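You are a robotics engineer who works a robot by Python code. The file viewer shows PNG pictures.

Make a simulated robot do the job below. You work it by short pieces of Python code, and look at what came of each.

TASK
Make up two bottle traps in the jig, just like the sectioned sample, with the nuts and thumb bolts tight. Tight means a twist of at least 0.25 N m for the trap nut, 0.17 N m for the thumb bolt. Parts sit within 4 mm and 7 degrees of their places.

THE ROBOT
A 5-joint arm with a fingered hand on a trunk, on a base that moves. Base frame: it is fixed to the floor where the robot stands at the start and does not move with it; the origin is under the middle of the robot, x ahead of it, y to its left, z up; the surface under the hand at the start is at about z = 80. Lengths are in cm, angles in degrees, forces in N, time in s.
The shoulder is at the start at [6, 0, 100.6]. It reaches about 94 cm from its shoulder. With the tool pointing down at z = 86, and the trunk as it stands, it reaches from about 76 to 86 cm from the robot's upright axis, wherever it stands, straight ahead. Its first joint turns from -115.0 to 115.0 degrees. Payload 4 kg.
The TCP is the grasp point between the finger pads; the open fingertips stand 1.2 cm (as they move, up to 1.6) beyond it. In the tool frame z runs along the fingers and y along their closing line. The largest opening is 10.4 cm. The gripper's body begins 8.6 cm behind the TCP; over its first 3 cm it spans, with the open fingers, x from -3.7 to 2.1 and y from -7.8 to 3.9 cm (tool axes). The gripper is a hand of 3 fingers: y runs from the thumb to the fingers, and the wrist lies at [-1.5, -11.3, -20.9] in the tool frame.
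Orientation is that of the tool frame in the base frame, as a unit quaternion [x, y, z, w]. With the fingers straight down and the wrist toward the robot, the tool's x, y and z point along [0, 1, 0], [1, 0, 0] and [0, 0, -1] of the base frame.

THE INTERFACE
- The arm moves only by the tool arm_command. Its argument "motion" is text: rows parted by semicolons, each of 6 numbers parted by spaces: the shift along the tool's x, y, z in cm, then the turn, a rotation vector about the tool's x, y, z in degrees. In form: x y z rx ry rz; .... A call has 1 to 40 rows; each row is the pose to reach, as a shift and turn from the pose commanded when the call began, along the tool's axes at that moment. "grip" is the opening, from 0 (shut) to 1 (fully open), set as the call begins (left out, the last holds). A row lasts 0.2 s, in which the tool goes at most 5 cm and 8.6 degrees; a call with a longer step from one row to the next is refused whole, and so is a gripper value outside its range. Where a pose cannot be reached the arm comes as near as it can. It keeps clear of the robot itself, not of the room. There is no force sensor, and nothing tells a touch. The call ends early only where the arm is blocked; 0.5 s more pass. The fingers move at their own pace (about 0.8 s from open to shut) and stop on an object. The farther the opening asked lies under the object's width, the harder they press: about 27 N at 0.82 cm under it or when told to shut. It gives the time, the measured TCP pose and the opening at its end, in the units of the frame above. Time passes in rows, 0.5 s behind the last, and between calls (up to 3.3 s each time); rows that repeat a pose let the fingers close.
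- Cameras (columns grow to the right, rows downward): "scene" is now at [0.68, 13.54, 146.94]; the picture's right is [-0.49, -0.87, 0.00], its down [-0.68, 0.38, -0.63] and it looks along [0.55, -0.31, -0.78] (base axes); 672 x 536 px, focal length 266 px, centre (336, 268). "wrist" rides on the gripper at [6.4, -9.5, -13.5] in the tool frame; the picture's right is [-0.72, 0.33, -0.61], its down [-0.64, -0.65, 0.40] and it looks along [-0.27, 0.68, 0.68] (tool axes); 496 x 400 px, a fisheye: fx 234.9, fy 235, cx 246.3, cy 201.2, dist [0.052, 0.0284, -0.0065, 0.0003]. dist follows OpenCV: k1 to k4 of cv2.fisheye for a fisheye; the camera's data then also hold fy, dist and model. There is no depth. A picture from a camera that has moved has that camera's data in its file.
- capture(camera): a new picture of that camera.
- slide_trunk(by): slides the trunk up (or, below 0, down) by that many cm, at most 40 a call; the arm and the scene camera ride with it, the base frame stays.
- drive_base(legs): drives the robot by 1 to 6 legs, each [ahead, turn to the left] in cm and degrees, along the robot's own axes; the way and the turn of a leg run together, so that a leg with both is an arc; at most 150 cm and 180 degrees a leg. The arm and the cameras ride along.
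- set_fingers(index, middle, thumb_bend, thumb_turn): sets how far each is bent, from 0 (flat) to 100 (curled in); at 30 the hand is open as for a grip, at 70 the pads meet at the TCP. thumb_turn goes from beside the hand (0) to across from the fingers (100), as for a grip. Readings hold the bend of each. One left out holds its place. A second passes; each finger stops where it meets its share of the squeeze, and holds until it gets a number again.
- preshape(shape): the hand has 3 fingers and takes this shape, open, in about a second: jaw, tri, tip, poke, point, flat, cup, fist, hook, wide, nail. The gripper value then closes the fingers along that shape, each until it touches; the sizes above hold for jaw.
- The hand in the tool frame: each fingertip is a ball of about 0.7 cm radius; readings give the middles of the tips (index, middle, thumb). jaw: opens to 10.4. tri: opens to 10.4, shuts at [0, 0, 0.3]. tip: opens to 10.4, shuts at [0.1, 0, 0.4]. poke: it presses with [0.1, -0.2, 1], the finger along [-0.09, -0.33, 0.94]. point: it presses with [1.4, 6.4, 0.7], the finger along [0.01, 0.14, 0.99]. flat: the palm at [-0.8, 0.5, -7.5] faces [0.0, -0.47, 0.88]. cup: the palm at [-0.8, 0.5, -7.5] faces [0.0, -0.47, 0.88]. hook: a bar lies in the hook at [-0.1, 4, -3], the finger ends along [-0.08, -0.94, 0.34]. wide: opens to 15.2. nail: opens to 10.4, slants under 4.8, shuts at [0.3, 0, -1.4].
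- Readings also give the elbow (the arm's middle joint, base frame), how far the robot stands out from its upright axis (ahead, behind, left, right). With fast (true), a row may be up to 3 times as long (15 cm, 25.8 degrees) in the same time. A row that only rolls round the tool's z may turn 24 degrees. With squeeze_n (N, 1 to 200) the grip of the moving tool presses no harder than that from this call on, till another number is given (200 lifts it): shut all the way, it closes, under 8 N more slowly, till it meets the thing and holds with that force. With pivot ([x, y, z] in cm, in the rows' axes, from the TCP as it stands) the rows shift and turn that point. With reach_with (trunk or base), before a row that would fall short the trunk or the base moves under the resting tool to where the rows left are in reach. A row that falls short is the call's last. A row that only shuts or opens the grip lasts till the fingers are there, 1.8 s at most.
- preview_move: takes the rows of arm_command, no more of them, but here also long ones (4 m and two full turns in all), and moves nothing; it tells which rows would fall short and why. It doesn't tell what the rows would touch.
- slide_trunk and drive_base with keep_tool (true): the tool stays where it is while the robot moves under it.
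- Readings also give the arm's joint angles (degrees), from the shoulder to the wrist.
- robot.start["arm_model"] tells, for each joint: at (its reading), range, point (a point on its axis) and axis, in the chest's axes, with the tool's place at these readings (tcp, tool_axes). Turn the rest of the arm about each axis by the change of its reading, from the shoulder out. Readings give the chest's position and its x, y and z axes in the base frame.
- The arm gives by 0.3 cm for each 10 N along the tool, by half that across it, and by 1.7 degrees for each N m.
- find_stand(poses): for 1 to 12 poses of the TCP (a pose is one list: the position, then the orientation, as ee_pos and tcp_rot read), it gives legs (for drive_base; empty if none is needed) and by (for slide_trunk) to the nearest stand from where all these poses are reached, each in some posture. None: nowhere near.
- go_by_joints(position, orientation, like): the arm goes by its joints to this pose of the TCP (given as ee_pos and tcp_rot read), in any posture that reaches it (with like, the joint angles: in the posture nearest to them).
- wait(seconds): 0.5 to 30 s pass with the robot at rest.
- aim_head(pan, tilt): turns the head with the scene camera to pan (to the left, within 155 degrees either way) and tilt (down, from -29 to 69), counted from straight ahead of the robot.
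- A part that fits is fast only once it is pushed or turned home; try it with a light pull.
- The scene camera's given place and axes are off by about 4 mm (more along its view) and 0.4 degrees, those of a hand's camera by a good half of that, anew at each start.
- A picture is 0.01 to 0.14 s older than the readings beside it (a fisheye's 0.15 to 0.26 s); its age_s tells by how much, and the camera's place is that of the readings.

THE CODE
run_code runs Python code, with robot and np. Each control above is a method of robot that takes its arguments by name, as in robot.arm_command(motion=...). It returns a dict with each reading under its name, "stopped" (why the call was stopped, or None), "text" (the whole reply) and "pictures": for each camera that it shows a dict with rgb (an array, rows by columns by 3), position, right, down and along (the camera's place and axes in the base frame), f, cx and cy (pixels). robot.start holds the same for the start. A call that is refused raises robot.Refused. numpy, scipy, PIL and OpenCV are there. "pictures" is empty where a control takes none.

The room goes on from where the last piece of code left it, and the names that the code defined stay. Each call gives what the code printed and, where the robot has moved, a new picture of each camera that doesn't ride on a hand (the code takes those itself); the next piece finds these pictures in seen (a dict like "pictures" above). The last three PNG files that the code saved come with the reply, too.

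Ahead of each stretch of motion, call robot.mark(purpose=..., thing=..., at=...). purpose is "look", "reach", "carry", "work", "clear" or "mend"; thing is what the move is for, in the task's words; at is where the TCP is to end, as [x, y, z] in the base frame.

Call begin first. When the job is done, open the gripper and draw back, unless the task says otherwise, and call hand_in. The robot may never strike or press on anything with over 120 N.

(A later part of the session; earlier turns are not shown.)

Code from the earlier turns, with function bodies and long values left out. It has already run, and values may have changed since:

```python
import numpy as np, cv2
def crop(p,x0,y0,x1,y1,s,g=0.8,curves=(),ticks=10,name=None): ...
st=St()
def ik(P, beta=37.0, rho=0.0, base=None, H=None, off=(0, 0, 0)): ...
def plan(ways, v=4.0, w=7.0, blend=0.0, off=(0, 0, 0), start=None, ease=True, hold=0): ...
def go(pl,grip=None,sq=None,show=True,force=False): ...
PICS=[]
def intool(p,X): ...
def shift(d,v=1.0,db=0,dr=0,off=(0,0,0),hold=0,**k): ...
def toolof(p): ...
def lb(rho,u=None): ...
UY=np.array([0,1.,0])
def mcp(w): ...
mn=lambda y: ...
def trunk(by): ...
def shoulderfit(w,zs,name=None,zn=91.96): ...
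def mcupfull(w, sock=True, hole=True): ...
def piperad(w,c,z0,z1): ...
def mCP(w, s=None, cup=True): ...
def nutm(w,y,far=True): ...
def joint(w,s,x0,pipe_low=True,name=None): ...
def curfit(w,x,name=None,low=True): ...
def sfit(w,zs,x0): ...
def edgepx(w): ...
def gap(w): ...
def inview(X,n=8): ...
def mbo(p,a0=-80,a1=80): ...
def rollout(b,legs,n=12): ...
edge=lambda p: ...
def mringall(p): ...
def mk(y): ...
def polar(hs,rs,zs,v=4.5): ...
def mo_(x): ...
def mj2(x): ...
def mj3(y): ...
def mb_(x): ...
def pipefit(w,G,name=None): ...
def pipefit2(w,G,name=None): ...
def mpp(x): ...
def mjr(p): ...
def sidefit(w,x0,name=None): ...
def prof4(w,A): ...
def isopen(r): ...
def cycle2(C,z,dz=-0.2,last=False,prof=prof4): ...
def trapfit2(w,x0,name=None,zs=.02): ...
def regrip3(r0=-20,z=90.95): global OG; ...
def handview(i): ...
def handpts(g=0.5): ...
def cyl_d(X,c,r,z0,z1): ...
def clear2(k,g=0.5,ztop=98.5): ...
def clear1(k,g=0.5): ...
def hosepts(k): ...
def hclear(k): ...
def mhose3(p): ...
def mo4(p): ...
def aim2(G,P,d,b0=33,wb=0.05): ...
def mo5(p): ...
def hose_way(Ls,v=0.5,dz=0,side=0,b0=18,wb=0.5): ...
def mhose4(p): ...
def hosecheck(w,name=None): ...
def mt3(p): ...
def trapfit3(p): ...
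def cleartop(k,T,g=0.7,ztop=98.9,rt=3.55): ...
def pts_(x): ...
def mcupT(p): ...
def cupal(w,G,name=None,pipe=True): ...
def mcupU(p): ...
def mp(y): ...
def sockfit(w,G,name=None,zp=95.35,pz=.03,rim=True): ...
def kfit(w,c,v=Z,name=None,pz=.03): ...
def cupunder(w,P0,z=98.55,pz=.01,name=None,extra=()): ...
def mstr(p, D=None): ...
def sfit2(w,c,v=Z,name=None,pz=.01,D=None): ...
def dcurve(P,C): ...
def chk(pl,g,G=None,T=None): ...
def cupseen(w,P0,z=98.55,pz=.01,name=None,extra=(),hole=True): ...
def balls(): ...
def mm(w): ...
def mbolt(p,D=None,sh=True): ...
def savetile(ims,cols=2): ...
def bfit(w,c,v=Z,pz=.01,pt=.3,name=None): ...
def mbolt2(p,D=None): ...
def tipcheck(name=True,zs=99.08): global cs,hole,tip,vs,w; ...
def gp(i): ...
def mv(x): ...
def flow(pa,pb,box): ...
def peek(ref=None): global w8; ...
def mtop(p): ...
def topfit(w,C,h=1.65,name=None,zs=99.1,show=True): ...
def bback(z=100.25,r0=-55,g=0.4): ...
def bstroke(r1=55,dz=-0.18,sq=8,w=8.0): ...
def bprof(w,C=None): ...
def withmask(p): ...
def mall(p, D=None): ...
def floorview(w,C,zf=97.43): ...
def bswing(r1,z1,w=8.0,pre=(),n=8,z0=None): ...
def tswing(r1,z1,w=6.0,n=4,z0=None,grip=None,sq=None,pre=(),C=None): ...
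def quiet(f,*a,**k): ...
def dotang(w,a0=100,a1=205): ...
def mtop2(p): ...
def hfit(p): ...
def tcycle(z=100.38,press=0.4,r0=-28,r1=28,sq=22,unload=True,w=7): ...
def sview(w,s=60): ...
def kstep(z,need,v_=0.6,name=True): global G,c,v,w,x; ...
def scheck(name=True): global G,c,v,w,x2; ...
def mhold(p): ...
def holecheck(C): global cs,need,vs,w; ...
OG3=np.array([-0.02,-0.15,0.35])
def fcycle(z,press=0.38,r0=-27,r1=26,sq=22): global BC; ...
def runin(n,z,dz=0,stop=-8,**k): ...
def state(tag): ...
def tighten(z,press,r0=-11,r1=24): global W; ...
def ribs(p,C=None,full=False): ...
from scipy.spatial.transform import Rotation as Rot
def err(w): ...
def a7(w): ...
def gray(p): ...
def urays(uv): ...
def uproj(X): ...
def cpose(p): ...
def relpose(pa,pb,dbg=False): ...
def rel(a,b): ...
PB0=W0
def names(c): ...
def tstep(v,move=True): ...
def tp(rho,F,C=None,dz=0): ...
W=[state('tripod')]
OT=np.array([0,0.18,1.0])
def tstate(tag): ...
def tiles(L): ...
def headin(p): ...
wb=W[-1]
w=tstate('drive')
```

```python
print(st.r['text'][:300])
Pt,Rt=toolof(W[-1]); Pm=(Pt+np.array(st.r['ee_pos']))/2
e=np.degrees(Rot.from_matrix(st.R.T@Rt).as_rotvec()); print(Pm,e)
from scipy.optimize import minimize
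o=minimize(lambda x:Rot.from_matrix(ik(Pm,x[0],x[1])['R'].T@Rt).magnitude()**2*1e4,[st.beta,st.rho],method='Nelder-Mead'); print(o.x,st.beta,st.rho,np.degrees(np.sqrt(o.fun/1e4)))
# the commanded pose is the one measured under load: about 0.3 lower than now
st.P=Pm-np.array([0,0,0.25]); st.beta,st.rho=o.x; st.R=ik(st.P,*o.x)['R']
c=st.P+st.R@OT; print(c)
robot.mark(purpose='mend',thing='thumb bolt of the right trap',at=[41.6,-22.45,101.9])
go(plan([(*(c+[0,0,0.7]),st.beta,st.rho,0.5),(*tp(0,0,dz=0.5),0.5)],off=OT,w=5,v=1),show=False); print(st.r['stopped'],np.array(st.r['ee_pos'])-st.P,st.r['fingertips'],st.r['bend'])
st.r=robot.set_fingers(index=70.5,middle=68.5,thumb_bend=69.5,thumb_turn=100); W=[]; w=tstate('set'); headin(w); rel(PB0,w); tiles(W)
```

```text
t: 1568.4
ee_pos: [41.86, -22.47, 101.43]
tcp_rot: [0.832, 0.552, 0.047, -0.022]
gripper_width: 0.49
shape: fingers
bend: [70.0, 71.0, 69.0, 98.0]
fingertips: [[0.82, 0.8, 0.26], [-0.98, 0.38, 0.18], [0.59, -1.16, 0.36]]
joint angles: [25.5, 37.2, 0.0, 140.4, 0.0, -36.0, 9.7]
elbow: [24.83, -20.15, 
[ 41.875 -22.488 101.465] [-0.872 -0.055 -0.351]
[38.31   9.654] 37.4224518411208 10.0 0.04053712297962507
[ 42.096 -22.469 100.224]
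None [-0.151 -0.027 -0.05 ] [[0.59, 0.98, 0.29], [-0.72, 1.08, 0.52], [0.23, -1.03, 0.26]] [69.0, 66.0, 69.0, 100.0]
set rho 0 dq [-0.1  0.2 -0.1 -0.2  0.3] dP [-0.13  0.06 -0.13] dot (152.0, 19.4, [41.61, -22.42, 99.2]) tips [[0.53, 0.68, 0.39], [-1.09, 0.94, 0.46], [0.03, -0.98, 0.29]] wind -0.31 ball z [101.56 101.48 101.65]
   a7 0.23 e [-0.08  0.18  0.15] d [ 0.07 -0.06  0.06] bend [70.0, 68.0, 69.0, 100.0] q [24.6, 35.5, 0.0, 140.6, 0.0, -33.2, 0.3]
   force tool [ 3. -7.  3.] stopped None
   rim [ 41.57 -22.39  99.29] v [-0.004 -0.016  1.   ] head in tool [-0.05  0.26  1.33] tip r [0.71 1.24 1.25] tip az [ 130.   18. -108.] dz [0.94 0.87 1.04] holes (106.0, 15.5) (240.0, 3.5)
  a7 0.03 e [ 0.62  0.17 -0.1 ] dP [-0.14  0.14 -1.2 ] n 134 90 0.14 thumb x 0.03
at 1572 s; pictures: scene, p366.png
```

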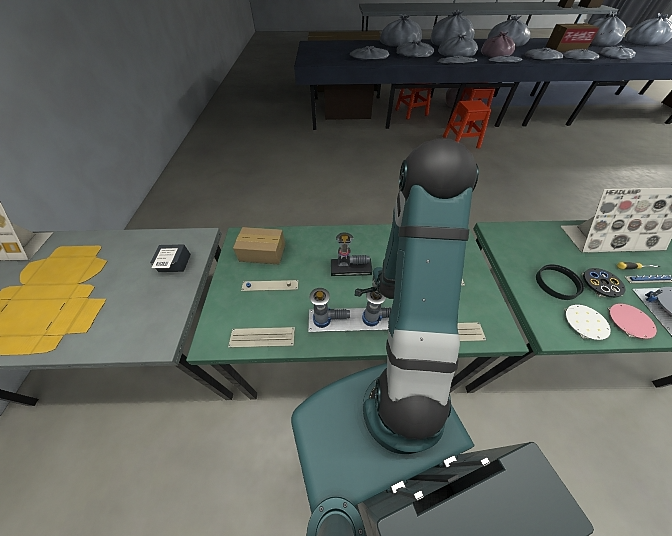

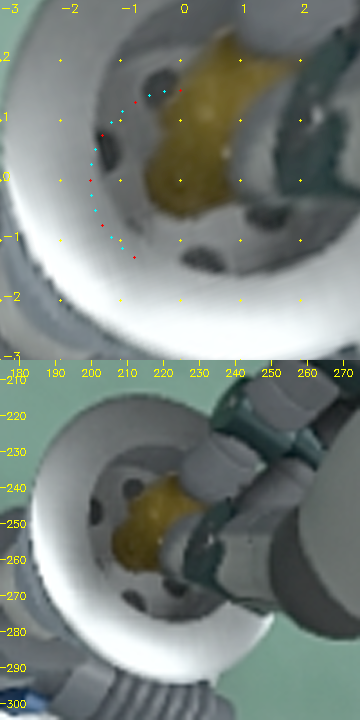

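```python
BC=(st.P+st.R@np.array([-0.05,0.26,1.33]))[:2]; OT=np.array([-0.22,0.15,1.0]); print(BC)
robot.mark(purpose='work',thing='thumb bolt of the right trap',at=[float(BC[0]),float(BC[1]),101.4])
go(plan([(*tp(0,0,dz=0.2),0.4),(*tp(0,54),0.35)],off=OT,w=6,v=1,hold=2),show=False); wb=tstate('54N'); headin(wb); rel(W[0],wb); tiles(W)
```

```text
[ 41.6   -22.476]
54N rho 0 dq [-0.  -2.5  0.5  0.9  0.1] dP [0.14 0.06 1.75] dot (161.0, 26.5, [41.55, -22.35, 99.2]) tips [[0.58, 0.48, 0.23], [-1.21, 0.83, 0.39], [0.06, -0.98, 0.38]] wind -0.38 ball z [101.07 100.91 100.89]
   a7 0.04 e [-1.11  0.05  0.01] d [ 0.04  0.27 -1.59] bend [71.0, 70.0, 70.0, 100.0] q [24.4, 37.5, 0.0, 139.6, 0.0, -35.1, 0.1]
   force tool [  4.  13. -56.] stopped None
   rim [ 41.55 -22.35  99.21] v [0.007 0.045 0.999] head in tool [-0.15 -0.22  0.75] tip r [1.   1.49 0.8 ] tip az [ 122.   30. -119.] dz [0.53 0.38 0.35] holes (108.0, 17.4) (230.0, 4.7)
  a7 -0.16 e [-1.22 -0.11 -0.12] dP [ 0.3  -0.04  1.75] n 119 98 0.09 thumb x 0.06
at 1575 s; pictures: scene, p367.png
```

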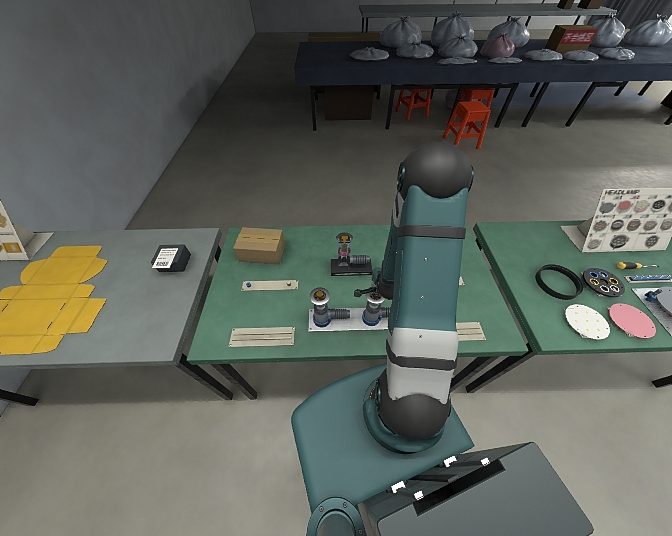

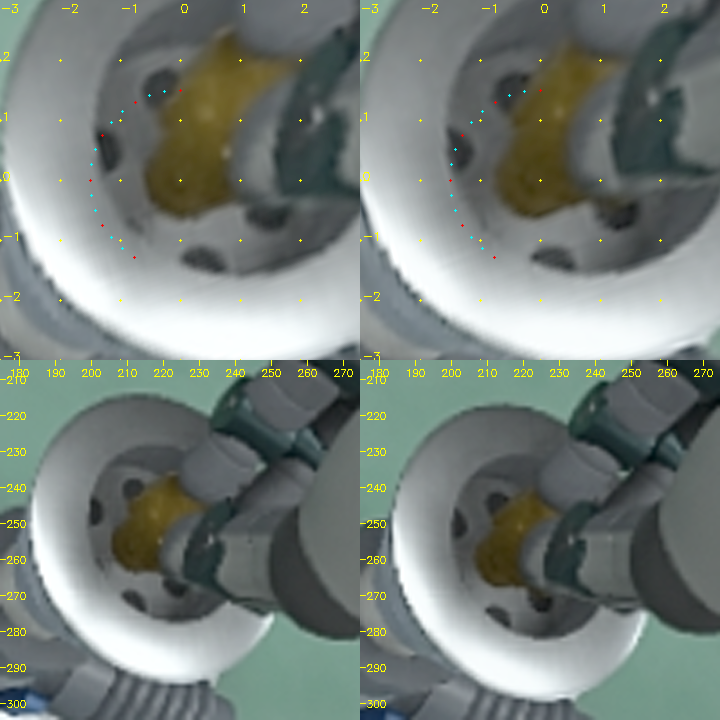

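```python
st.r=robot.set_fingers(index=69,middle=71,thumb_bend=69.5,thumb_turn=98); w=tstate('drive'); headin(w); rel(wb,w)
tiles(W[-3:])
```

```text
drive rho 0 dq [-0.2 -2.   0.2  0.8  0.5] dP [0.43 0.16 1.31] dot (161.0, 27.8, [41.3, -22.43, 99.2]) tips [[0.63, 0.03, 0.02], [-1.15, 0.11, 0.04], [1.15, -1.11, 0.1]] wind -1.41 ball z [101.   100.97 100.9 ]
   a7 0.29 e [-0.96  0.29  0.15] d [ 0.21  0.4  -1.31] bend [73.0, 73.0, 65.0, 96.0] q [24.2, 38.0, 0.0, 139.3, 0.0, -35.2, 0.5]
   force tool [ 16.  26. -44.] stopped None
   rim [ 41.25 -22.16  99.18] v [-0.004  0.005  1.   ] head in tool [-0.21 -0.68  0.49] tip r [1.09 1.22 1.43] tip az [ 126.   25. -176.] dz [0.48 0.46 0.39] holes (127.0, 9.1) (226.0, 3.0)
  a7 0.13 e [0.17 0.18 0.03] dP [ 0.27  0.18 -0.31] n 109 86 0.06 thumb x 1.15
at 1576 s; pictures: scene, p368.png
```

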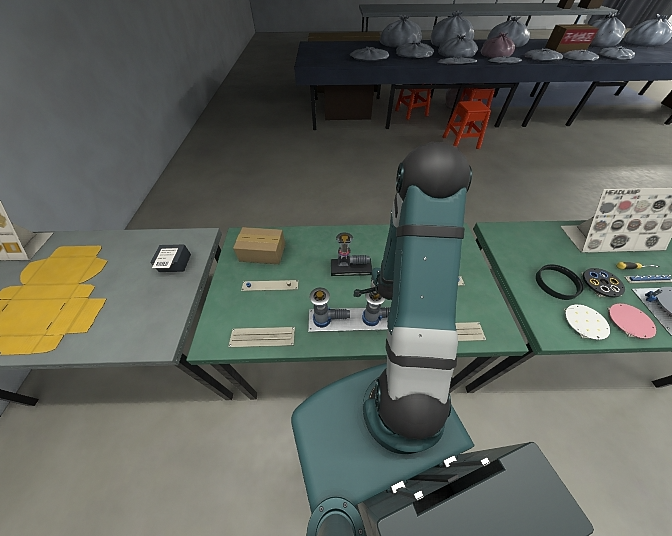

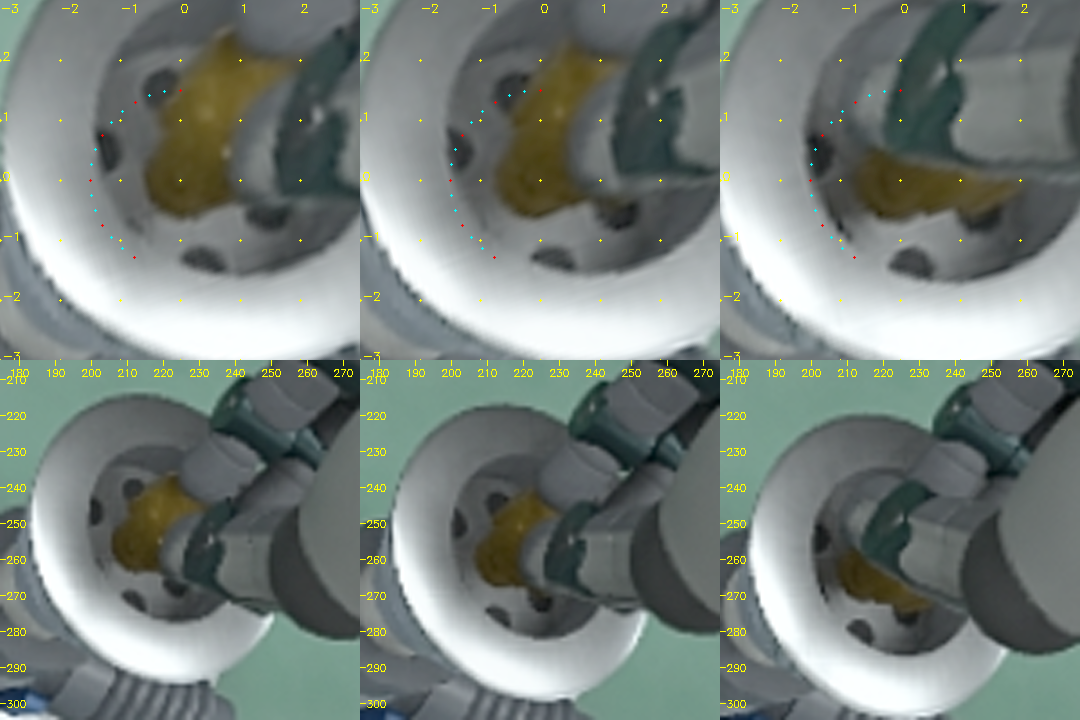

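```python
robot.mark(purpose='reach',thing='thumb bolt of the right trap',at=[41.7,-22.45,101.0])
go(plan([(*tp(0,0,dz=0.45),0.5)],off=OT,w=6,v=1),show=False); print(st.r['stopped'],np.array(st.r['ee_pos'])-st.P,st.r['fingertips'])
def gp3(rho,z,F=0):
    b=lb(rho,UY); R=ik(np.array([*BC,z]),b,rho,off=OG3)['R']
    g=R@np.diag([.015,.015,.0333])@R.T@np.array([0,0,F]); return (*(np.array([*BC,z])-g),b,rho)
go(plan([(*gp3(-10,101.55),0.6),(*gp3(-16,100.72),0.5)],off=OG3,w=5,v=1,hold=1),grip=0.33,show=False); W=[]; w=tstate('open')
x,b=quiet(topfit,w,BC,h=1.3,show=False); print('top',b.round(2),'h %.2f'%x[5],'in tool',intool(w,b).round(2)); headin(w); tiles(W)
```

```text
None [-0.029 -0.024 -0.03 ] [[0.7, 0.74, 0.41], [-1.1, 0.37, 0.21], [0.3, -0.43, -0.03]]
open rho -16 dq [-0.   0.3 -0.1 -0.   0.1] dP [ 0.05  0.02 -0.05] dot (143.0, 20.0, [41.47, -22.43, 99.2]) tips [[0.88, 2.34, 0.45], [-0.81, 2.43, 0.39], [0.0, -2.51, 0.34]] wind 0.03 ball z [100.37 100.72 100.64]
   a7 0.02 e [ 0.13  0.06 -0.01] d [ 0.02 -0.04  0.09] bend [57.0, 57.0, 58.0, 100.0] q [23.1, 37.8, 0.0, 139.5, 0.0, -35.3, -15.9]
   force tool [1. 0. 2.] stopped None
top [ 41.46 -22.46 100.48] h 1.34 in tool [ 0.02 -0.25  0.5 ]
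   rim [ 41.47 -22.43  99.2 ] v [0.001 0.002 1.   ] head in tool [ 0.04 -0.24  0.44] tip r [2.71 2.79 2.27] tip az [108.  73. -90.] dz [-0.15  0.19  0.11] holes (106.0, 11.9) (240.0, 2.0)
at 1580 s; pictures: scene, p369.png
```

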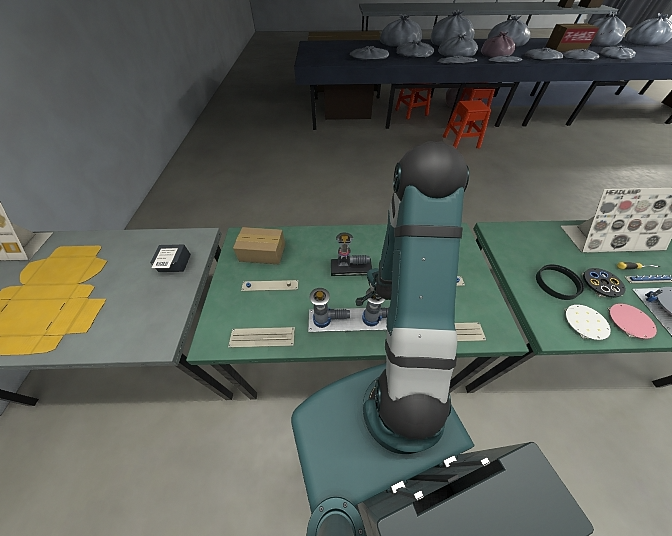

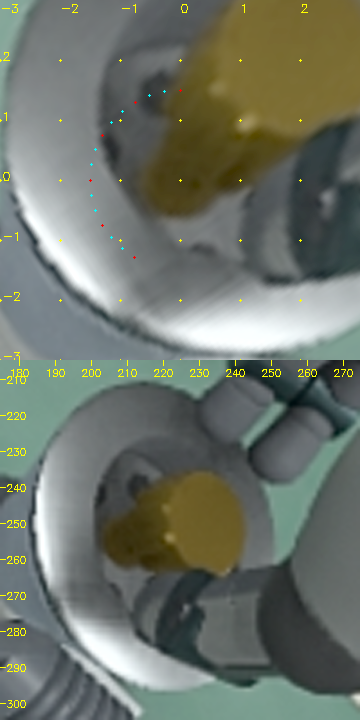

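```python
BC=BC+np.array([-0.08,0.04]); ZG=100.8
robot.mark(purpose='work',thing='thumb bolt of the right trap',at=[float(BC[0]),float(BC[1]),100.9])
go(plan([(*gp3(-16,ZG),0.5)],off=OG3,w=5,v=1,hold=3),grip=0,sq=200,show=False); w=tstate('shut'); headin(w); t=np.array(st.r['fingertips'])
if min(t[0,1],t[1,1])<0.75 or t[2,1]>-1.25 or max(t[0,1],t[1,1])>1.8: print('BAD CLOSE')
else:
    go(plan([(*gp3(-16,ZG-0.1,50),0.4)],off=OG3,w=5,v=1,hold=2),show=False); w=tstate('pressed'); headin(w); rel(W[1],w)
tiles(W)
```

```text
shut rho -16 dq [ 0.   0.1 -0.   0.1  0.1] dP [-0.11 -0.02  0.14] dot (141.0, 20.0, [41.61, -22.49, 99.21]) tips [[0.87, 1.64, 0.41], [-0.84, 1.55, 0.42], [-0.02, -1.45, 0.38]] wind 0.04 ball z [100.61 100.89 100.8 ]
   a7 0.07 e [0.09 0.07 0.04] d [ 0.01 -0.08 -0.03] bend [63.0, 64.0, 65.0, 100.0] q [23.1, 37.4, 0.0, 139.8, 0.0, -35.2, -15.9]
   force tool [-1. -6. -3.] stopped None
   rim [ 41.54 -22.44  99.32] v [ 0.011 -0.002  1.   ] head in tool [-0.   -0.05  0.53] tip r [1.91 1.8  1.4 ] tip az [117.  63. -91.] dz [-0.04  0.24  0.15] holes (106.0, 14.8) (237.0, 10.3)
pressed rho -16 dq [-0.1 -1.4  0.4  0.6  0.1] dP [-0.03  0.17  0.74] dot (106.0, 15.0, [41.59, -22.44, 99.2]) tips [[0.87, 1.32, 0.39], [-0.84, 1.55, 0.42], [-0.06, -1.74, 0.39]] wind 0.08 ball z [99.63 99.89 99.77]
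   a7 -0.06 e [-0.4  -0.05 -0.03] d [-0.03  0.04 -0.76] bend [65.0, 64.0, 65.0, 100.0] q [23.2, 39.7, 0.0, 139.0, 0.0, -37.1, -15.9]
   force tool [  1.   0. -25.] stopped None
   rim [ 41.53 -22.42  99.39] v [0.015 0.058 0.998] head in tool [-0.1  -0.18 -0.56] tip r [1.71 1.95 1.56] tip az [118.  62. -86.] dz [-1.09 -0.83 -0.95] holes (106.0, 15.0) (242.0, 14.7)
  a7 -0.18 e [-0.55 -0.26 -0.03] dP [0.07 0.13 0.7 ] n 55 134 0.13 thumb x -0.06
at 1583 s; pictures: scene, p370.png
```

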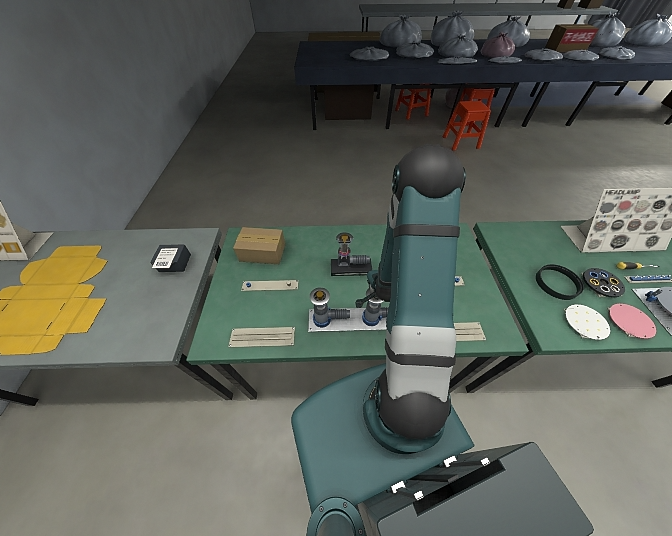

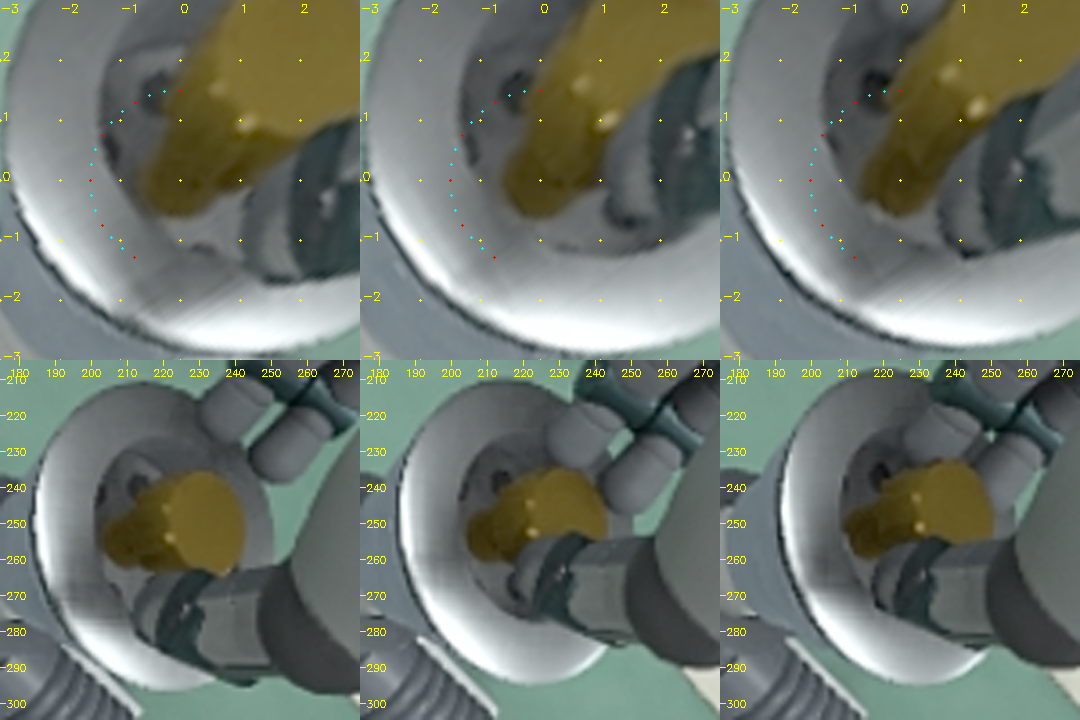

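```python
robot.mark(purpose='mend',thing='thumb bolt of the right trap',at=[41.65,-22.45,100.7])
go(plan([(*gp3(-16,99.85),0.4)],off=OG3,w=5,v=1),show=False)
ZG=100.43
go(plan([(*gp3(-16,ZG),0.22)],off=OG3,w=5,v=1,hold=1),grip=0.33,show=False); W=[]; w=tstate('open'); headin(w)
x,b=quiet(topfit,w,BC,h=1.3,show=False); print('top',b.round(2),'h %.2f'%x[5],'in tool',intool(w,b).round(2))
robot.mark(purpose='work',thing='thumb bolt of the right trap',at=[41.65,-22.45,100.4])
go(shift((0,0,0)),grip=0,sq=200,show=False); w=tstate('shut'); headin(w); t=np.array(st.r['fingertips'])
if min(t[0,1],t[1,1])<0.75 or t[2,1]>-1.25 or max(t[0,1],t[1,1])>1.8 or st.r['bend'][2]>63: print('BAD CLOSE')
else:
    go(plan([(*gp3(-16,ZG-0.15,39),0.4)],off=OG3,w=5,v=1,hold=2),show=False); w=tstate('pressed'); headin(w); rel(W[1],w)
tiles(W)
```

```text
open rho -16 dq [ 0.   0.3 -0.1 -0.3  0.1] dP [-0.16  0.04 -0.14] dot (143.0, 24.3, [41.42, -22.42, 99.2]) tips [[0.98, 2.4, 0.4], [-0.89, 2.45, 0.4], [0.07, -2.54, 0.3]] wind -0.03 ball z [100.07 100.38 100.32]
   a7 0.10 e [0.02 0.01 0.11] d [-0.01 -0.1   0.15] bend [57.0, 56.0, 56.0, 100.0] q [23.1, 38.3, 0.0, 139.5, 0.0, -36.0, -15.9]
   force tool [ 2. -9.  5.] stopped None
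   rim [ 41.44 -22.44  99.17] v [0.002 0.005 1.   ] head in tool [-0.03 -0.13  0.14] tip r [2.7  2.74 2.41] tip az [110.  71. -92.] dz [-0.43 -0.11 -0.18] holes (106.0, 11.7) (244.0, 10.5)
top [ 41.58 -22.61 100.25] h 1.34 in tool [-0.15  0.    0.41]
shut rho -16 dq [ 0.   0.4 -0.1 -0.4  0.1] dP [-0.17  0.05 -0.18] dot (139.0, 17.2, [41.43, -22.41, 99.2]) tips [[0.89, 1.24, 0.41], [-0.98, 1.52, 0.44], [-0.02, -1.65, 0.21]] wind -0.02 ball z [100.03 100.32 100.38]
   a7 0.10 e [0.01 0.02 0.11] d [ 0.01 -0.1   0.19] bend [65.0, 65.0, 62.0, 100.0] q [23.1, 38.4, 0.0, 139.5, 0.0, -36.1, -15.9]
   force tool [ 3. -9.  6.] stopped None
   rim [ 41.38 -22.39  99.38] v [0.014 0.047 0.999] head in tool [-0.03 -0.19 -0.12] tip r [1.65 1.99 1.46] tip az [120.  59. -89.] dz [-0.68 -0.39 -0.33] holes (106.0, 13.6) (244.0, 11.1)
pressed rho -16 dq [-0.1 -1.7  0.7  0.6  0.1] dP [-0.12  0.1   0.88] dot (138.0, 18.9, [41.49, -22.53, 99.2]) tips [[1.01, 1.23, 0.28], [-1.1, 1.35, 0.36], [-0.13, -1.82, 0.2]] wind 0.08 ball z [ 99.82 100.1  100.07]
   a7 -0.05 e [-0.46 -0.05 -0.02] d [-0.08 -0.03 -0.91] bend [67.0, 65.0, 62.0, 100.0] q [23.2, 39.5, 0.0, 139.2, 0.0, -37.2, -15.9]
   force tool [ -4.  -5. -30.] stopped None
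   rim [ 41.52 -22.55  99.16] v [0.007 0.002 1.   ] head in tool [-0.18 -0.12 -0.21] tip r [1.74 1.78 1.7 ] tip az [129.  56. -90.] dz [-0.68 -0.39 -0.43] holes (106.0, 12.0) (239.0, 12.4)
  a7 -0.21 e [-0.5  -0.28 -0.05] dP [-0.    0.17  1.04] n 56 131 0.13 thumb x -0.13
at 1590 s; pictures: scene, p371.png
```

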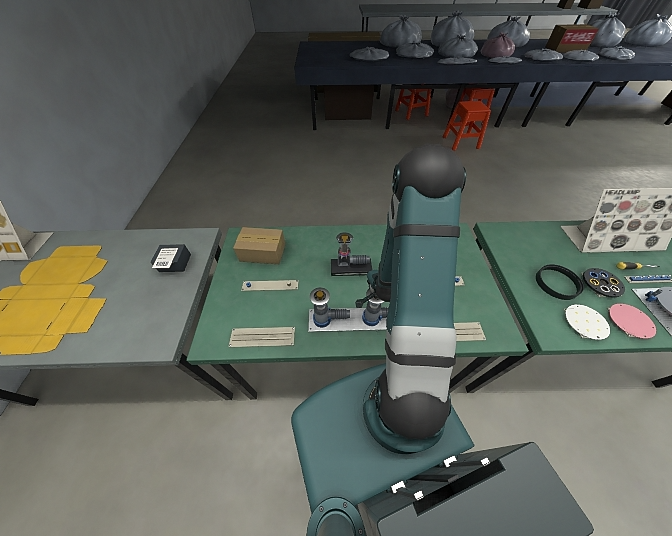

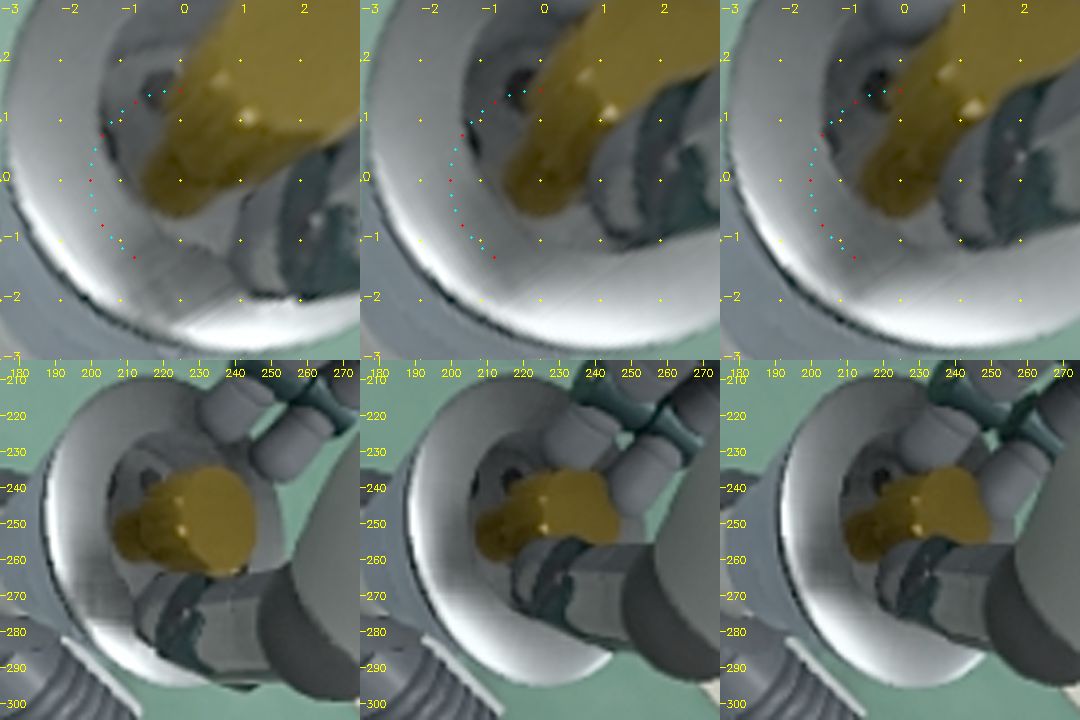

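```python
wb=W[-1]
def stroke(r1,F=40,z=None,hold=2):
    z=ZG-0.15 if z is None else z
    go(plan([(*gp3(st.rho+(r1-st.rho)*s,z,F),0.4) for s in (0.5,1)],off=OG3,w=4,v=1,hold=hold),show=False); w=tstate('turn'); headin(w); return w
w=stroke(0); rel(PB0,w); tiles(W[-2:])
```

```text
turn rho 0 dq [ 0.  -1.7  0.3  1.1 -0.5] dP [0.05 0.02 0.95] dot (108.0, 25.3, [41.67, -22.78, 99.2]) tips [[0.86, 1.01, 0.3], [-1.09, 1.44, 0.3], [-0.45, -1.7, 0.17]] wind 0.33 ball z [ 99.9   99.91 100.02]
   a7 -0.48 e [-0.25 -0.32 -0.36] d [-0.01  0.12 -0.9 ] bend [69.0, 65.0, 62.0, 100.0] q [24.7, 39.5, 0.0, 138.6, 0.0, -35.4, -0.5]
   force tool [  1.   5. -31.] stopped None
   rim [ 41.52 -22.66  99.44] v [0.021 0.027 0.999] head in tool [-0.23 -0.21 -0.57] tip r [1.64 1.87 1.5 ] tip az [117.  48. -95.] dz [-0.87 -0.86 -0.75] holes (108.0, 25.3) (241.0, 8.4)
  a7 -0.78 e [ 0.21 -0.42 -0.66] dP [ 0.02  0.13 -0.36] n 134 90 0.08 thumb x -0.45
at 1592 s; pictures: scene, p372.png
```

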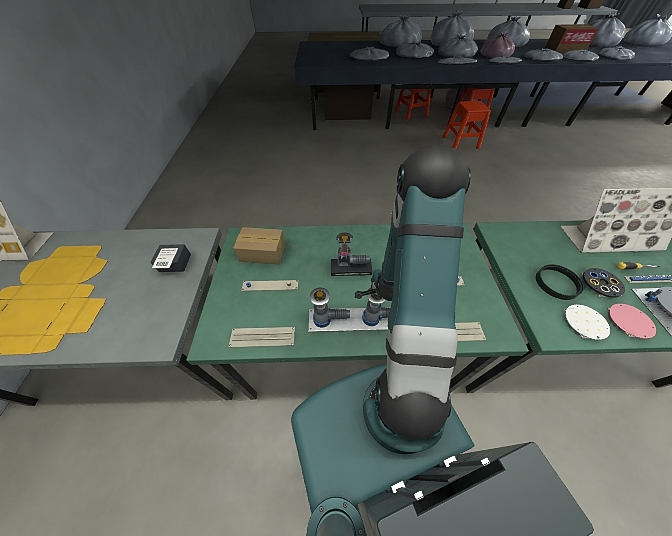

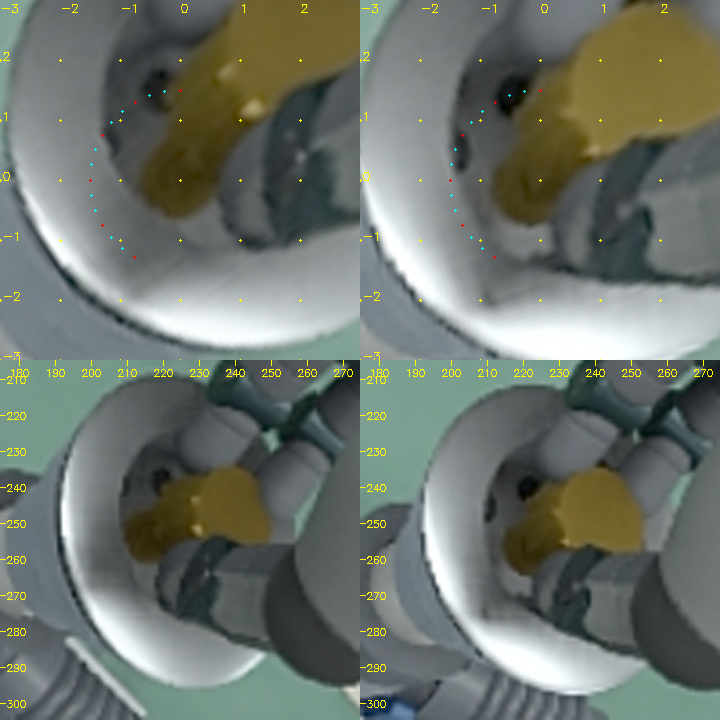

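```python
w=stroke(9,F=42,hold=3); rel(W[-2],w); tiles(W[-3:])
```

```text
turn rho 9 dq [ 0.1 -1.5  0.3  1.  -0.4] dP [ 0.02 -0.1   0.94] dot (136.0, 25.4, [41.5, -22.66, 99.2]) tips [[0.95, 1.06, 0.24], [-1.09, 1.44, 0.3], [-0.56, -1.54, 0.07]] wind 0.49 ball z [99.95 99.71 99.97]
   a7 -0.40 e [-0.37 -0.21 -0.34] d [-0.01  0.14 -0.86] bend [69.0, 65.0, 62.0, 100.0] q [25.5, 40.2, 0.0, 139.0, 0.0, -36.8, 8.6]
   force tool [ -0.   7. -30.] stopped None
   rim [ 41.67 -22.76  98.85] v [ 0.014 -0.118  0.993] head in tool [-0.2  -0.03 -0.1 ] tip r [1.6  1.7  1.55] tip az [115.  38. -99.] dz [-0.22 -0.47 -0.21] holes (129.0, 18.6) (241.0, 13.9)
  a7 0.12 e [-0.12  0.1   0.08] dP [ 0.13 -0.19  0.03] n 118 81 0.31 thumb x -0.56
at 1594 s; pictures: scene, p373.png
```

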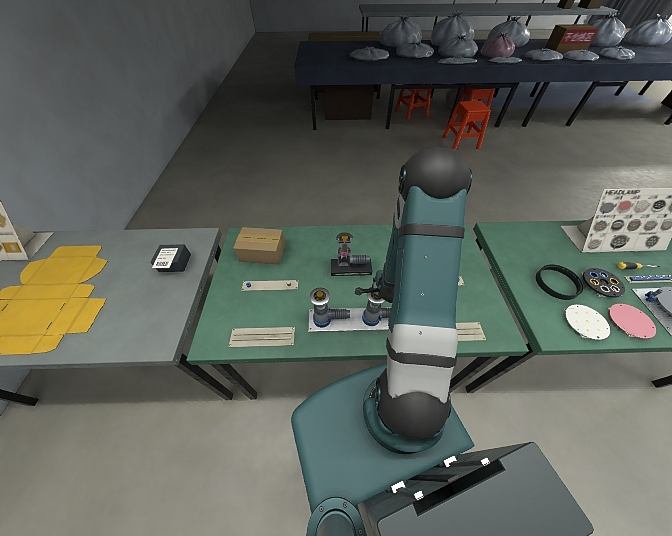

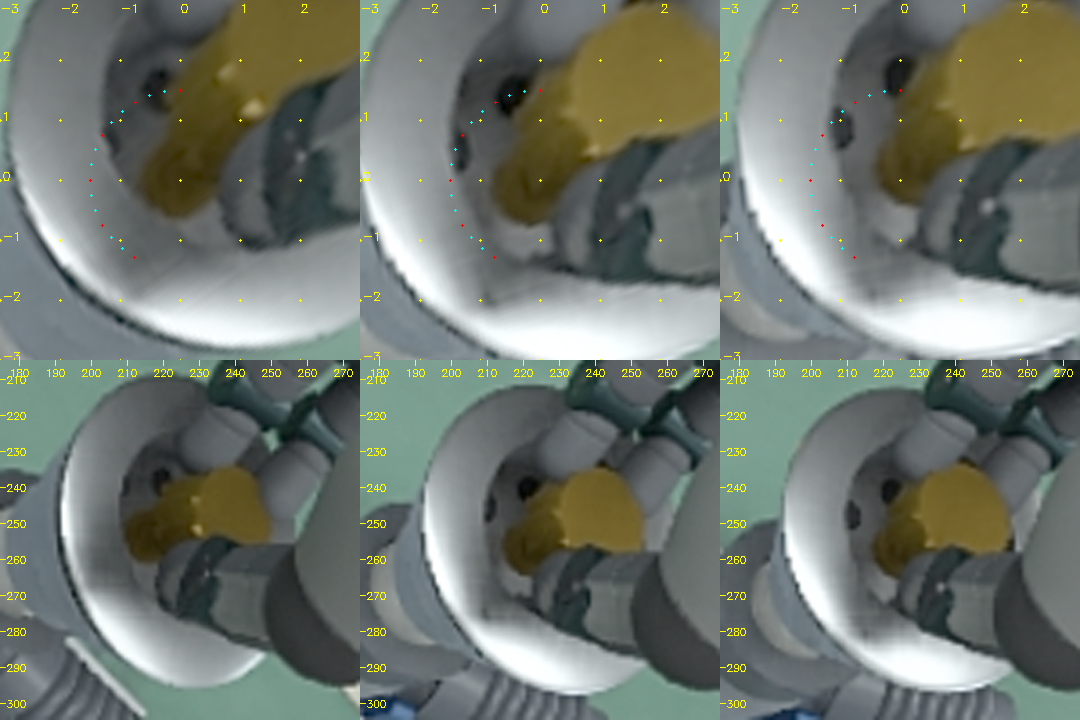

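```python
wa=W[-1]
robot.mark(purpose='clear',thing='thumb bolt of the right trap',at=[41.65,-22.5,101.0])
go(plan([(*gp3(9,100.1),0.35)],off=OG3,w=5,v=1,hold=2),show=False); wu=tstate('unpressed'); headin(wu)
go(plan([(*gp3(9,100.75),0.22)],off=OG3,w=5,v=1,hold=1),grip=0.42,show=False); wo=tstate('open'); headin(wo)
rel(wo,wa); rel(wo,wu); rel(wo,PB0)
x,b=quiet(topfit,wo,BC,h=1.3,show=False); print('top',b.round(2),'h %.2f'%x[5])
tiles([wa,wu,wo])
```

```text
unpressed rho 9 dq [-0.   0.1  0.  -0.1 -0.2] dP [-0.15  0.12 -0.14] dot (149.0, 37.8, [41.41, -22.61, 99.2]) tips [[0.88, 1.07, 0.42], [-0.91, 1.63, 0.33], [-0.41, -1.6, 0.2]] wind 0.39 ball z [100.01  99.93 100.11]
   a7 -0.28 e [ 0.08 -0.14 -0.24] d [ 0.01 -0.16  0.1 ] bend [67.0, 64.0, 62.0, 100.0] q [25.5, 39.3, 0.0, 139.6, 0.0, -36.2, 8.8]
   force tool [  1. -12.   4.] stopped None
   rim [ 41.34 -22.55  99.35] v [0.011 0.011 1.   ] head in tool [-0.15 -0.11 -0.35] tip r [1.61 1.87 1.51] tip az [ 111.   46. -104.] dz [-0.67 -0.75 -0.57] holes (106.0, 10.7) (231.0, 10.1)
open rho 9 dq [-0.1  0.1 -0.1  0.2  0. ] dP [ 0.05 -0.01 -0.08] dot (150.0, 46.8, [41.63, -22.48, 99.2]) tips [[0.82, 2.85, 0.42], [-0.86, 2.97, 0.43], [0.01, -2.99, 0.26]] wind -0.03 ball z [100.7  100.53 100.8 ]
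   a7 -0.10 e [ 0.21  0.   -0.13] d [ 0.06 -0.04  0.05] bend [53.0, 53.0, 53.0, 100.0] q [25.4, 37.9, 0.0, 139.9, 0.0, -35.0, 9.0]
   force tool [2. 0. 2.] stopped None
   rim [ 41.59 -22.45  99.27] v [0.003 0.013 1.   ] head in tool [-0.08 -0.03  0.44] tip r [3.02 3.1  2.96] tip az [  85.   53. -114.] dz [ 0.1  -0.07  0.2 ] holes (106.0, -5.0) (253.0, 14.2)
  a7 -0.34 e [-0.64 -0.31 -0.19] dP [ 0.13 -0.2   0.9 ] n 156 68 0.10 thumb x -0.56
  a7 -0.14 e [-0.14 -0.18 -0.04] dP [-0.04 -0.07 -0.06] n 156 68 0.07 thumb x -0.41
  a7 0.33 e [-0.79  0.07  0.36] dP [-0.06 -0.17  1.21] n 154 67 0.31 thumb x 0.0
top [ 41.56 -22.47 100.62] h 1.33
at 1599 s; pictures: scene, p374.png
```

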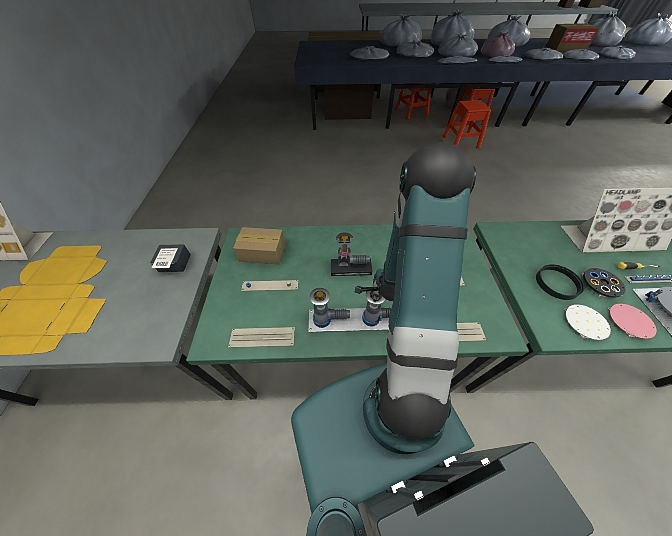

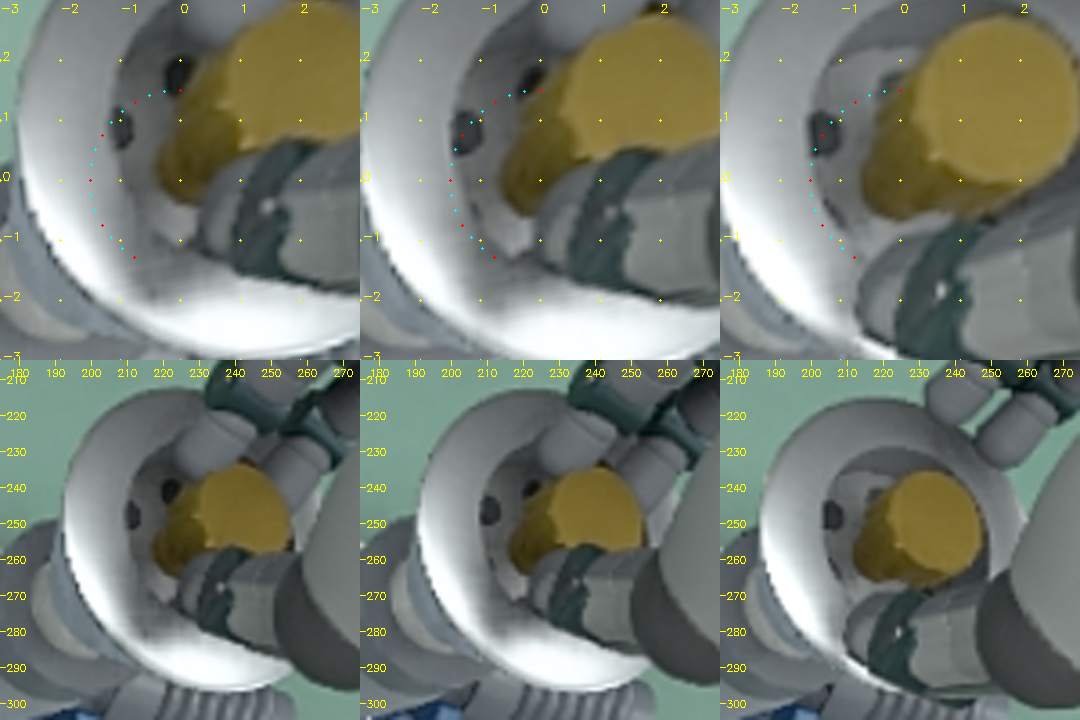

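```python
OT=np.array([0,0.07,0.95]); ZT=100.6; BC=np.array([41.58,-22.45])
robot.mark(purpose='reach',thing='thumb bolt of the right trap',at=[41.6,-22.45,101.9])
go(plan([(*tp(0,0,dz=0.3),0.6),(*tp(-21,0,dz=0.5),0.6)],off=OT,w=7,v=1),show=False)
go(plan([(*tp(-21,0,dz=0.5),0.6)],off=OT,w=7,v=1,hold=1),grip=0.13,show=False); W=[]; w=tstate('tripod'); headin(w)
x,b=quiet(topfit,w,BC,h=1.3,show=False); print('top',b.round(2),'h %.2f'%x[5],'in tool',intool(w,b).round(2)); tiles(W)
```

```text
tripod rho -21 dq [-0.1  0.2  0.1 -0.5  0.3] dP [-0.1   0.03  0.01] dot (144.0, 28.9, [41.48, -22.41, 99.29]) tips [[0.83, 1.3, 0.4], [-0.84, 1.21, 0.29], [0.04, -1.26, 0.35]] wind -0.05 ball z [101.41 101.89 101.62]
   a7 0.20 e [-0.17  0.06  0.21] d [ 0.13 -0.06  0.02] bend [65.0, 66.0, 66.0, 100.0] q [22.4, 35.9, 0.0, 141.2, 0.0, -36.2, -20.7]
   force tool [ 5. -6. -0.] stopped None
   rim [ 41.47 -22.4   99.31] v [0.003 0.005 1.   ] head in tool [0.03 0.03 1.37] tip r [1.62 1.32 1.31] tip az [132.  67. -96.] dz [0.77 1.25 0.99] holes (129.0, 1.1) (230.0, 4.4)
top [ 41.43 -22.42 100.59] h 1.27 in tool [ 0.02 -0.02  1.41]
at 1602 s; pictures: scene, p375.png
```

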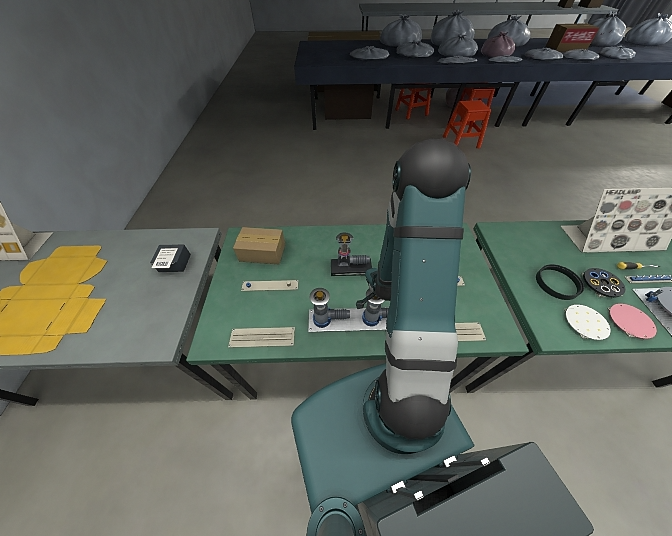

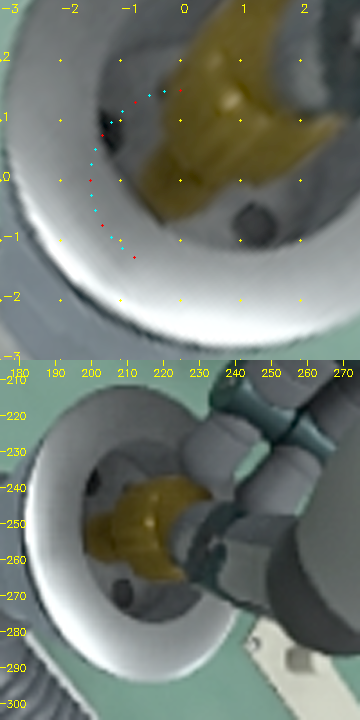

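```python
BC=np.array([41.42,-22.56]); ZT=100.55
robot.mark(purpose='work',thing='thumb bolt of the right trap',at=[41.5,-22.5,101.4])
go(plan([(*tp(-21,0,dz=0.25),0.35),(*tp(-21,38),0.35)],off=OT,w=6,v=1,hold=1),show=False); w=tstate('38N'); r=headin(w); rel(W[0],w); tiles(W)
```

```text
38N rho -21 dq [-0.1 -1.4  0.4  0.1  0. ] dP [0.03 0.11 0.92] dot (140.0, 27.9, [41.41, -22.56, 99.21]) tips [[0.91, 1.43, 0.35], [-0.87, 1.08, 0.18], [-0.02, -1.66, 0.27]] wind 0.04 ball z [100.58 101.15 100.83]
   a7 -0.16 e [-0.78 -0.25 -0.01] d [-0.14  0.19 -0.86] bend [64.0, 68.0, 64.0, 100.0] q [22.8, 38.0, 0.0, 140.5, 0.0, -38.3, -21.0]
   force tool [ -8.   8. -30.] stopped None
   rim [ 41.38 -22.53  99.26] v [-0.007  0.006  1.   ] head in tool [ 0.03 -0.17  0.53] tip r [1.84 1.48 1.49] tip az [123.  61. -86.] dz [-0.01  0.56  0.24] holes (129.0, 11.6) (240.0, 15.3)
  a7 -0.50 e [-0.63 -0.57 -0.2 ] dP [ 0.24 -0.02  0.81] n 42 139 0.14 thumb x -0.02
at 1604 s; pictures: scene, p376.png
```

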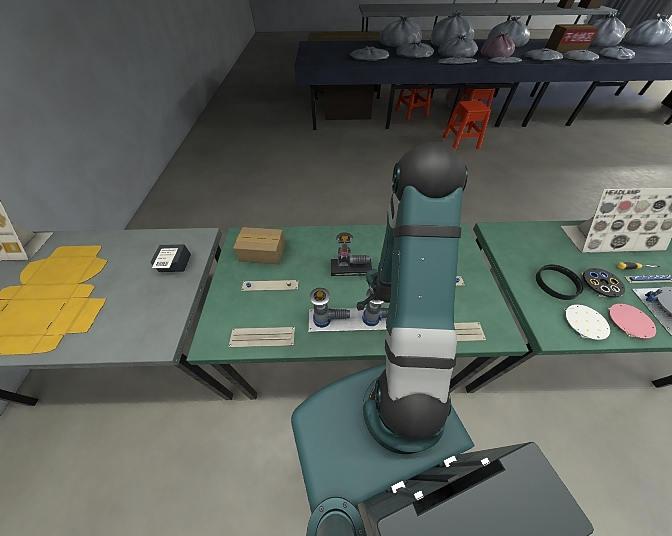

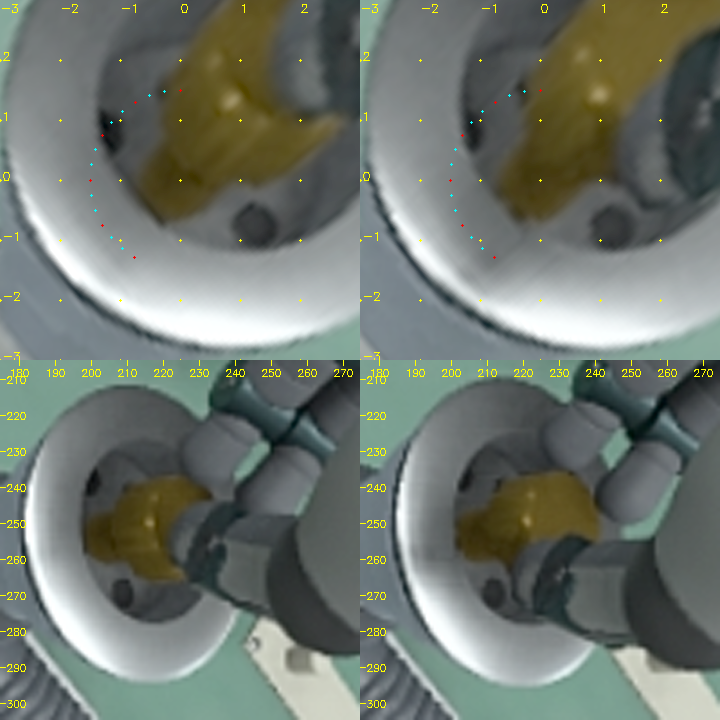

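```python
for i in range(550,len(PICS)):
    p=PICS[i]; t=np.array(p['r']['fingertips']); print(i,p['r']['t'],p['r']['joint angles'][6],t[:,1],t[2,0])
p=PICS[-3]; print(type(p['raw']),len(p['raw']) if hasattr(p['raw'],'__len__') else '')
savetile([crop(PICS[i],195,215,265,285,8,g=0.8) for i in (552,562,len(PICS)-3)],3)
```

```text
550 1516.8 -15.0 [ 2.78  2.81 -2.87] -0.06
551 1521.9 22.7 [ 1.17  1.3  -1.91] 0.13
552 1524.4 -11.0 [ 2.74  2.8  -2.9 ] 0.05
553 1525.9 -11.0 [ 1.43  1.43 -1.7 ] 0.08
554 1527.4 -10.9 [ 1.41  1.38 -1.7 ] 0.08
555 1529.1 7.0 [ 1.35  1.38 -1.6 ] -0.22
556 1530.6 22.9 [ 1.31  1.47 -1.5 ] -0.52
557 1530.6 22.9 [ 1.31  1.47 -1.5 ] -0.52
558 1530.6 22.9 [ 1.31  1.47 -1.5 ] -0.52
559 1531.8 23.6 [ 1.68 -0.03 -1.46] 1.58
560 1532.9 23.6 [ 2.    0.18 -1.36] 1.46
561 1535.3 23.9 [ 2.99  3.   -3.09] 0.1
562 1537.2 -13.3 [ 2.8   2.88 -2.81] -0.09
563 1539.1 -13.2 [ 1.36  1.46 -1.72] -0.03
564 1540.7 -13.2 [ 1.08  1.31 -1.81] 0.13
565 1542.1 5.1 [ 0.97  1.48 -1.75] -0.53
566 1543.8 21.6 [ 0.97  1.48 -1.65] -0.54
567 1544.3 21.7 [ 0.97  1.48 -1.65] -0.54
568 1545.4 21.8 [ 0.97  1.48 -1.74] -0.44
569 1547.3 22.0 [ 3.06  3.4  -3.13] -0.02
570 1548.8 0.1 [ 2.82  2.73 -2.94] -0.05
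571 1550.5 0.2 [ 1.52  1.42 -1.67] 0.07
572 1552.3 0.1 [ 1.31  1.24 -1.78] 0.0
573 1553.2 0.0 [ 1.18  1.02 -1.73] 0.85
574 1559.1 -17.8 [ 0.63  0.51 -0.74] 0.02
575 1561.4 -17.2 [ 0.28  0.74 -0.98] -0.12
576 1563.5 -8.5 [ 0.44  0.41 -0.98] -0.2
577 1565.2 0.0 [ 0.32  0.41 -0.85] -0.25
578 1567.1 9.7 [ 0.32  0.16 -0.73] -0.31
579 1568.4 9.7 [ 0.8   0.38 -1.16] 0.59
580 1572.4 0.3 [ 0.68  0.94 -0.98] 0.03
581 1574.9 0.1 [ 0.48  0.83 -0.98] 0.06
582 1576.2 0.5 [ 0.03  0.11 -1.11] 1.15
583 1579.7 -15.9 [ 2.34  2.43 -2.51] 0.0
584 1580.9 -15.9 [ 1.64  1.55 -1.45] -0.02
585 1583.2 -15.9 [ 1.32  1.55 -1.74] -0.06
586 1587.0 -15.9 [ 2.4   2.45 -2.54] 0.07
587 1588.6 -15.9 [ 1.24  1.52 -1.65] -0.02
588 1590.4 -15.9 [ 1.23  1.35 -1.82] -0.13
589 1592.3 -0.5 [ 1.01  1.44 -1.7 ] -0.45
590 1594.0 8.6 [ 1.06  1.44 -1.54] -0.56
591 1596.8 8.8 [ 1.07  1.63 -1.6 ] -0.41
592 1599.0 9.0 [ 2.85  2.97 -2.99] 0.01
593 1602.3 -20.7 [ 1.3   1.21 -1.26] 0.04
594 1604.5 -21.0 [ 1.43  1.08 -1.66] -0.02
Traceback (most recent call last):
  File "code486", line 4, in <module>
    p=PICS[-3]; print(type(p['raw']),len(p['raw']) if hasattr(p['raw'],'__len__') else '')
                           ~^^^^^^^
KeyError: 'raw'
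at 1604 s; pictures: none, as the robot has not moved
```

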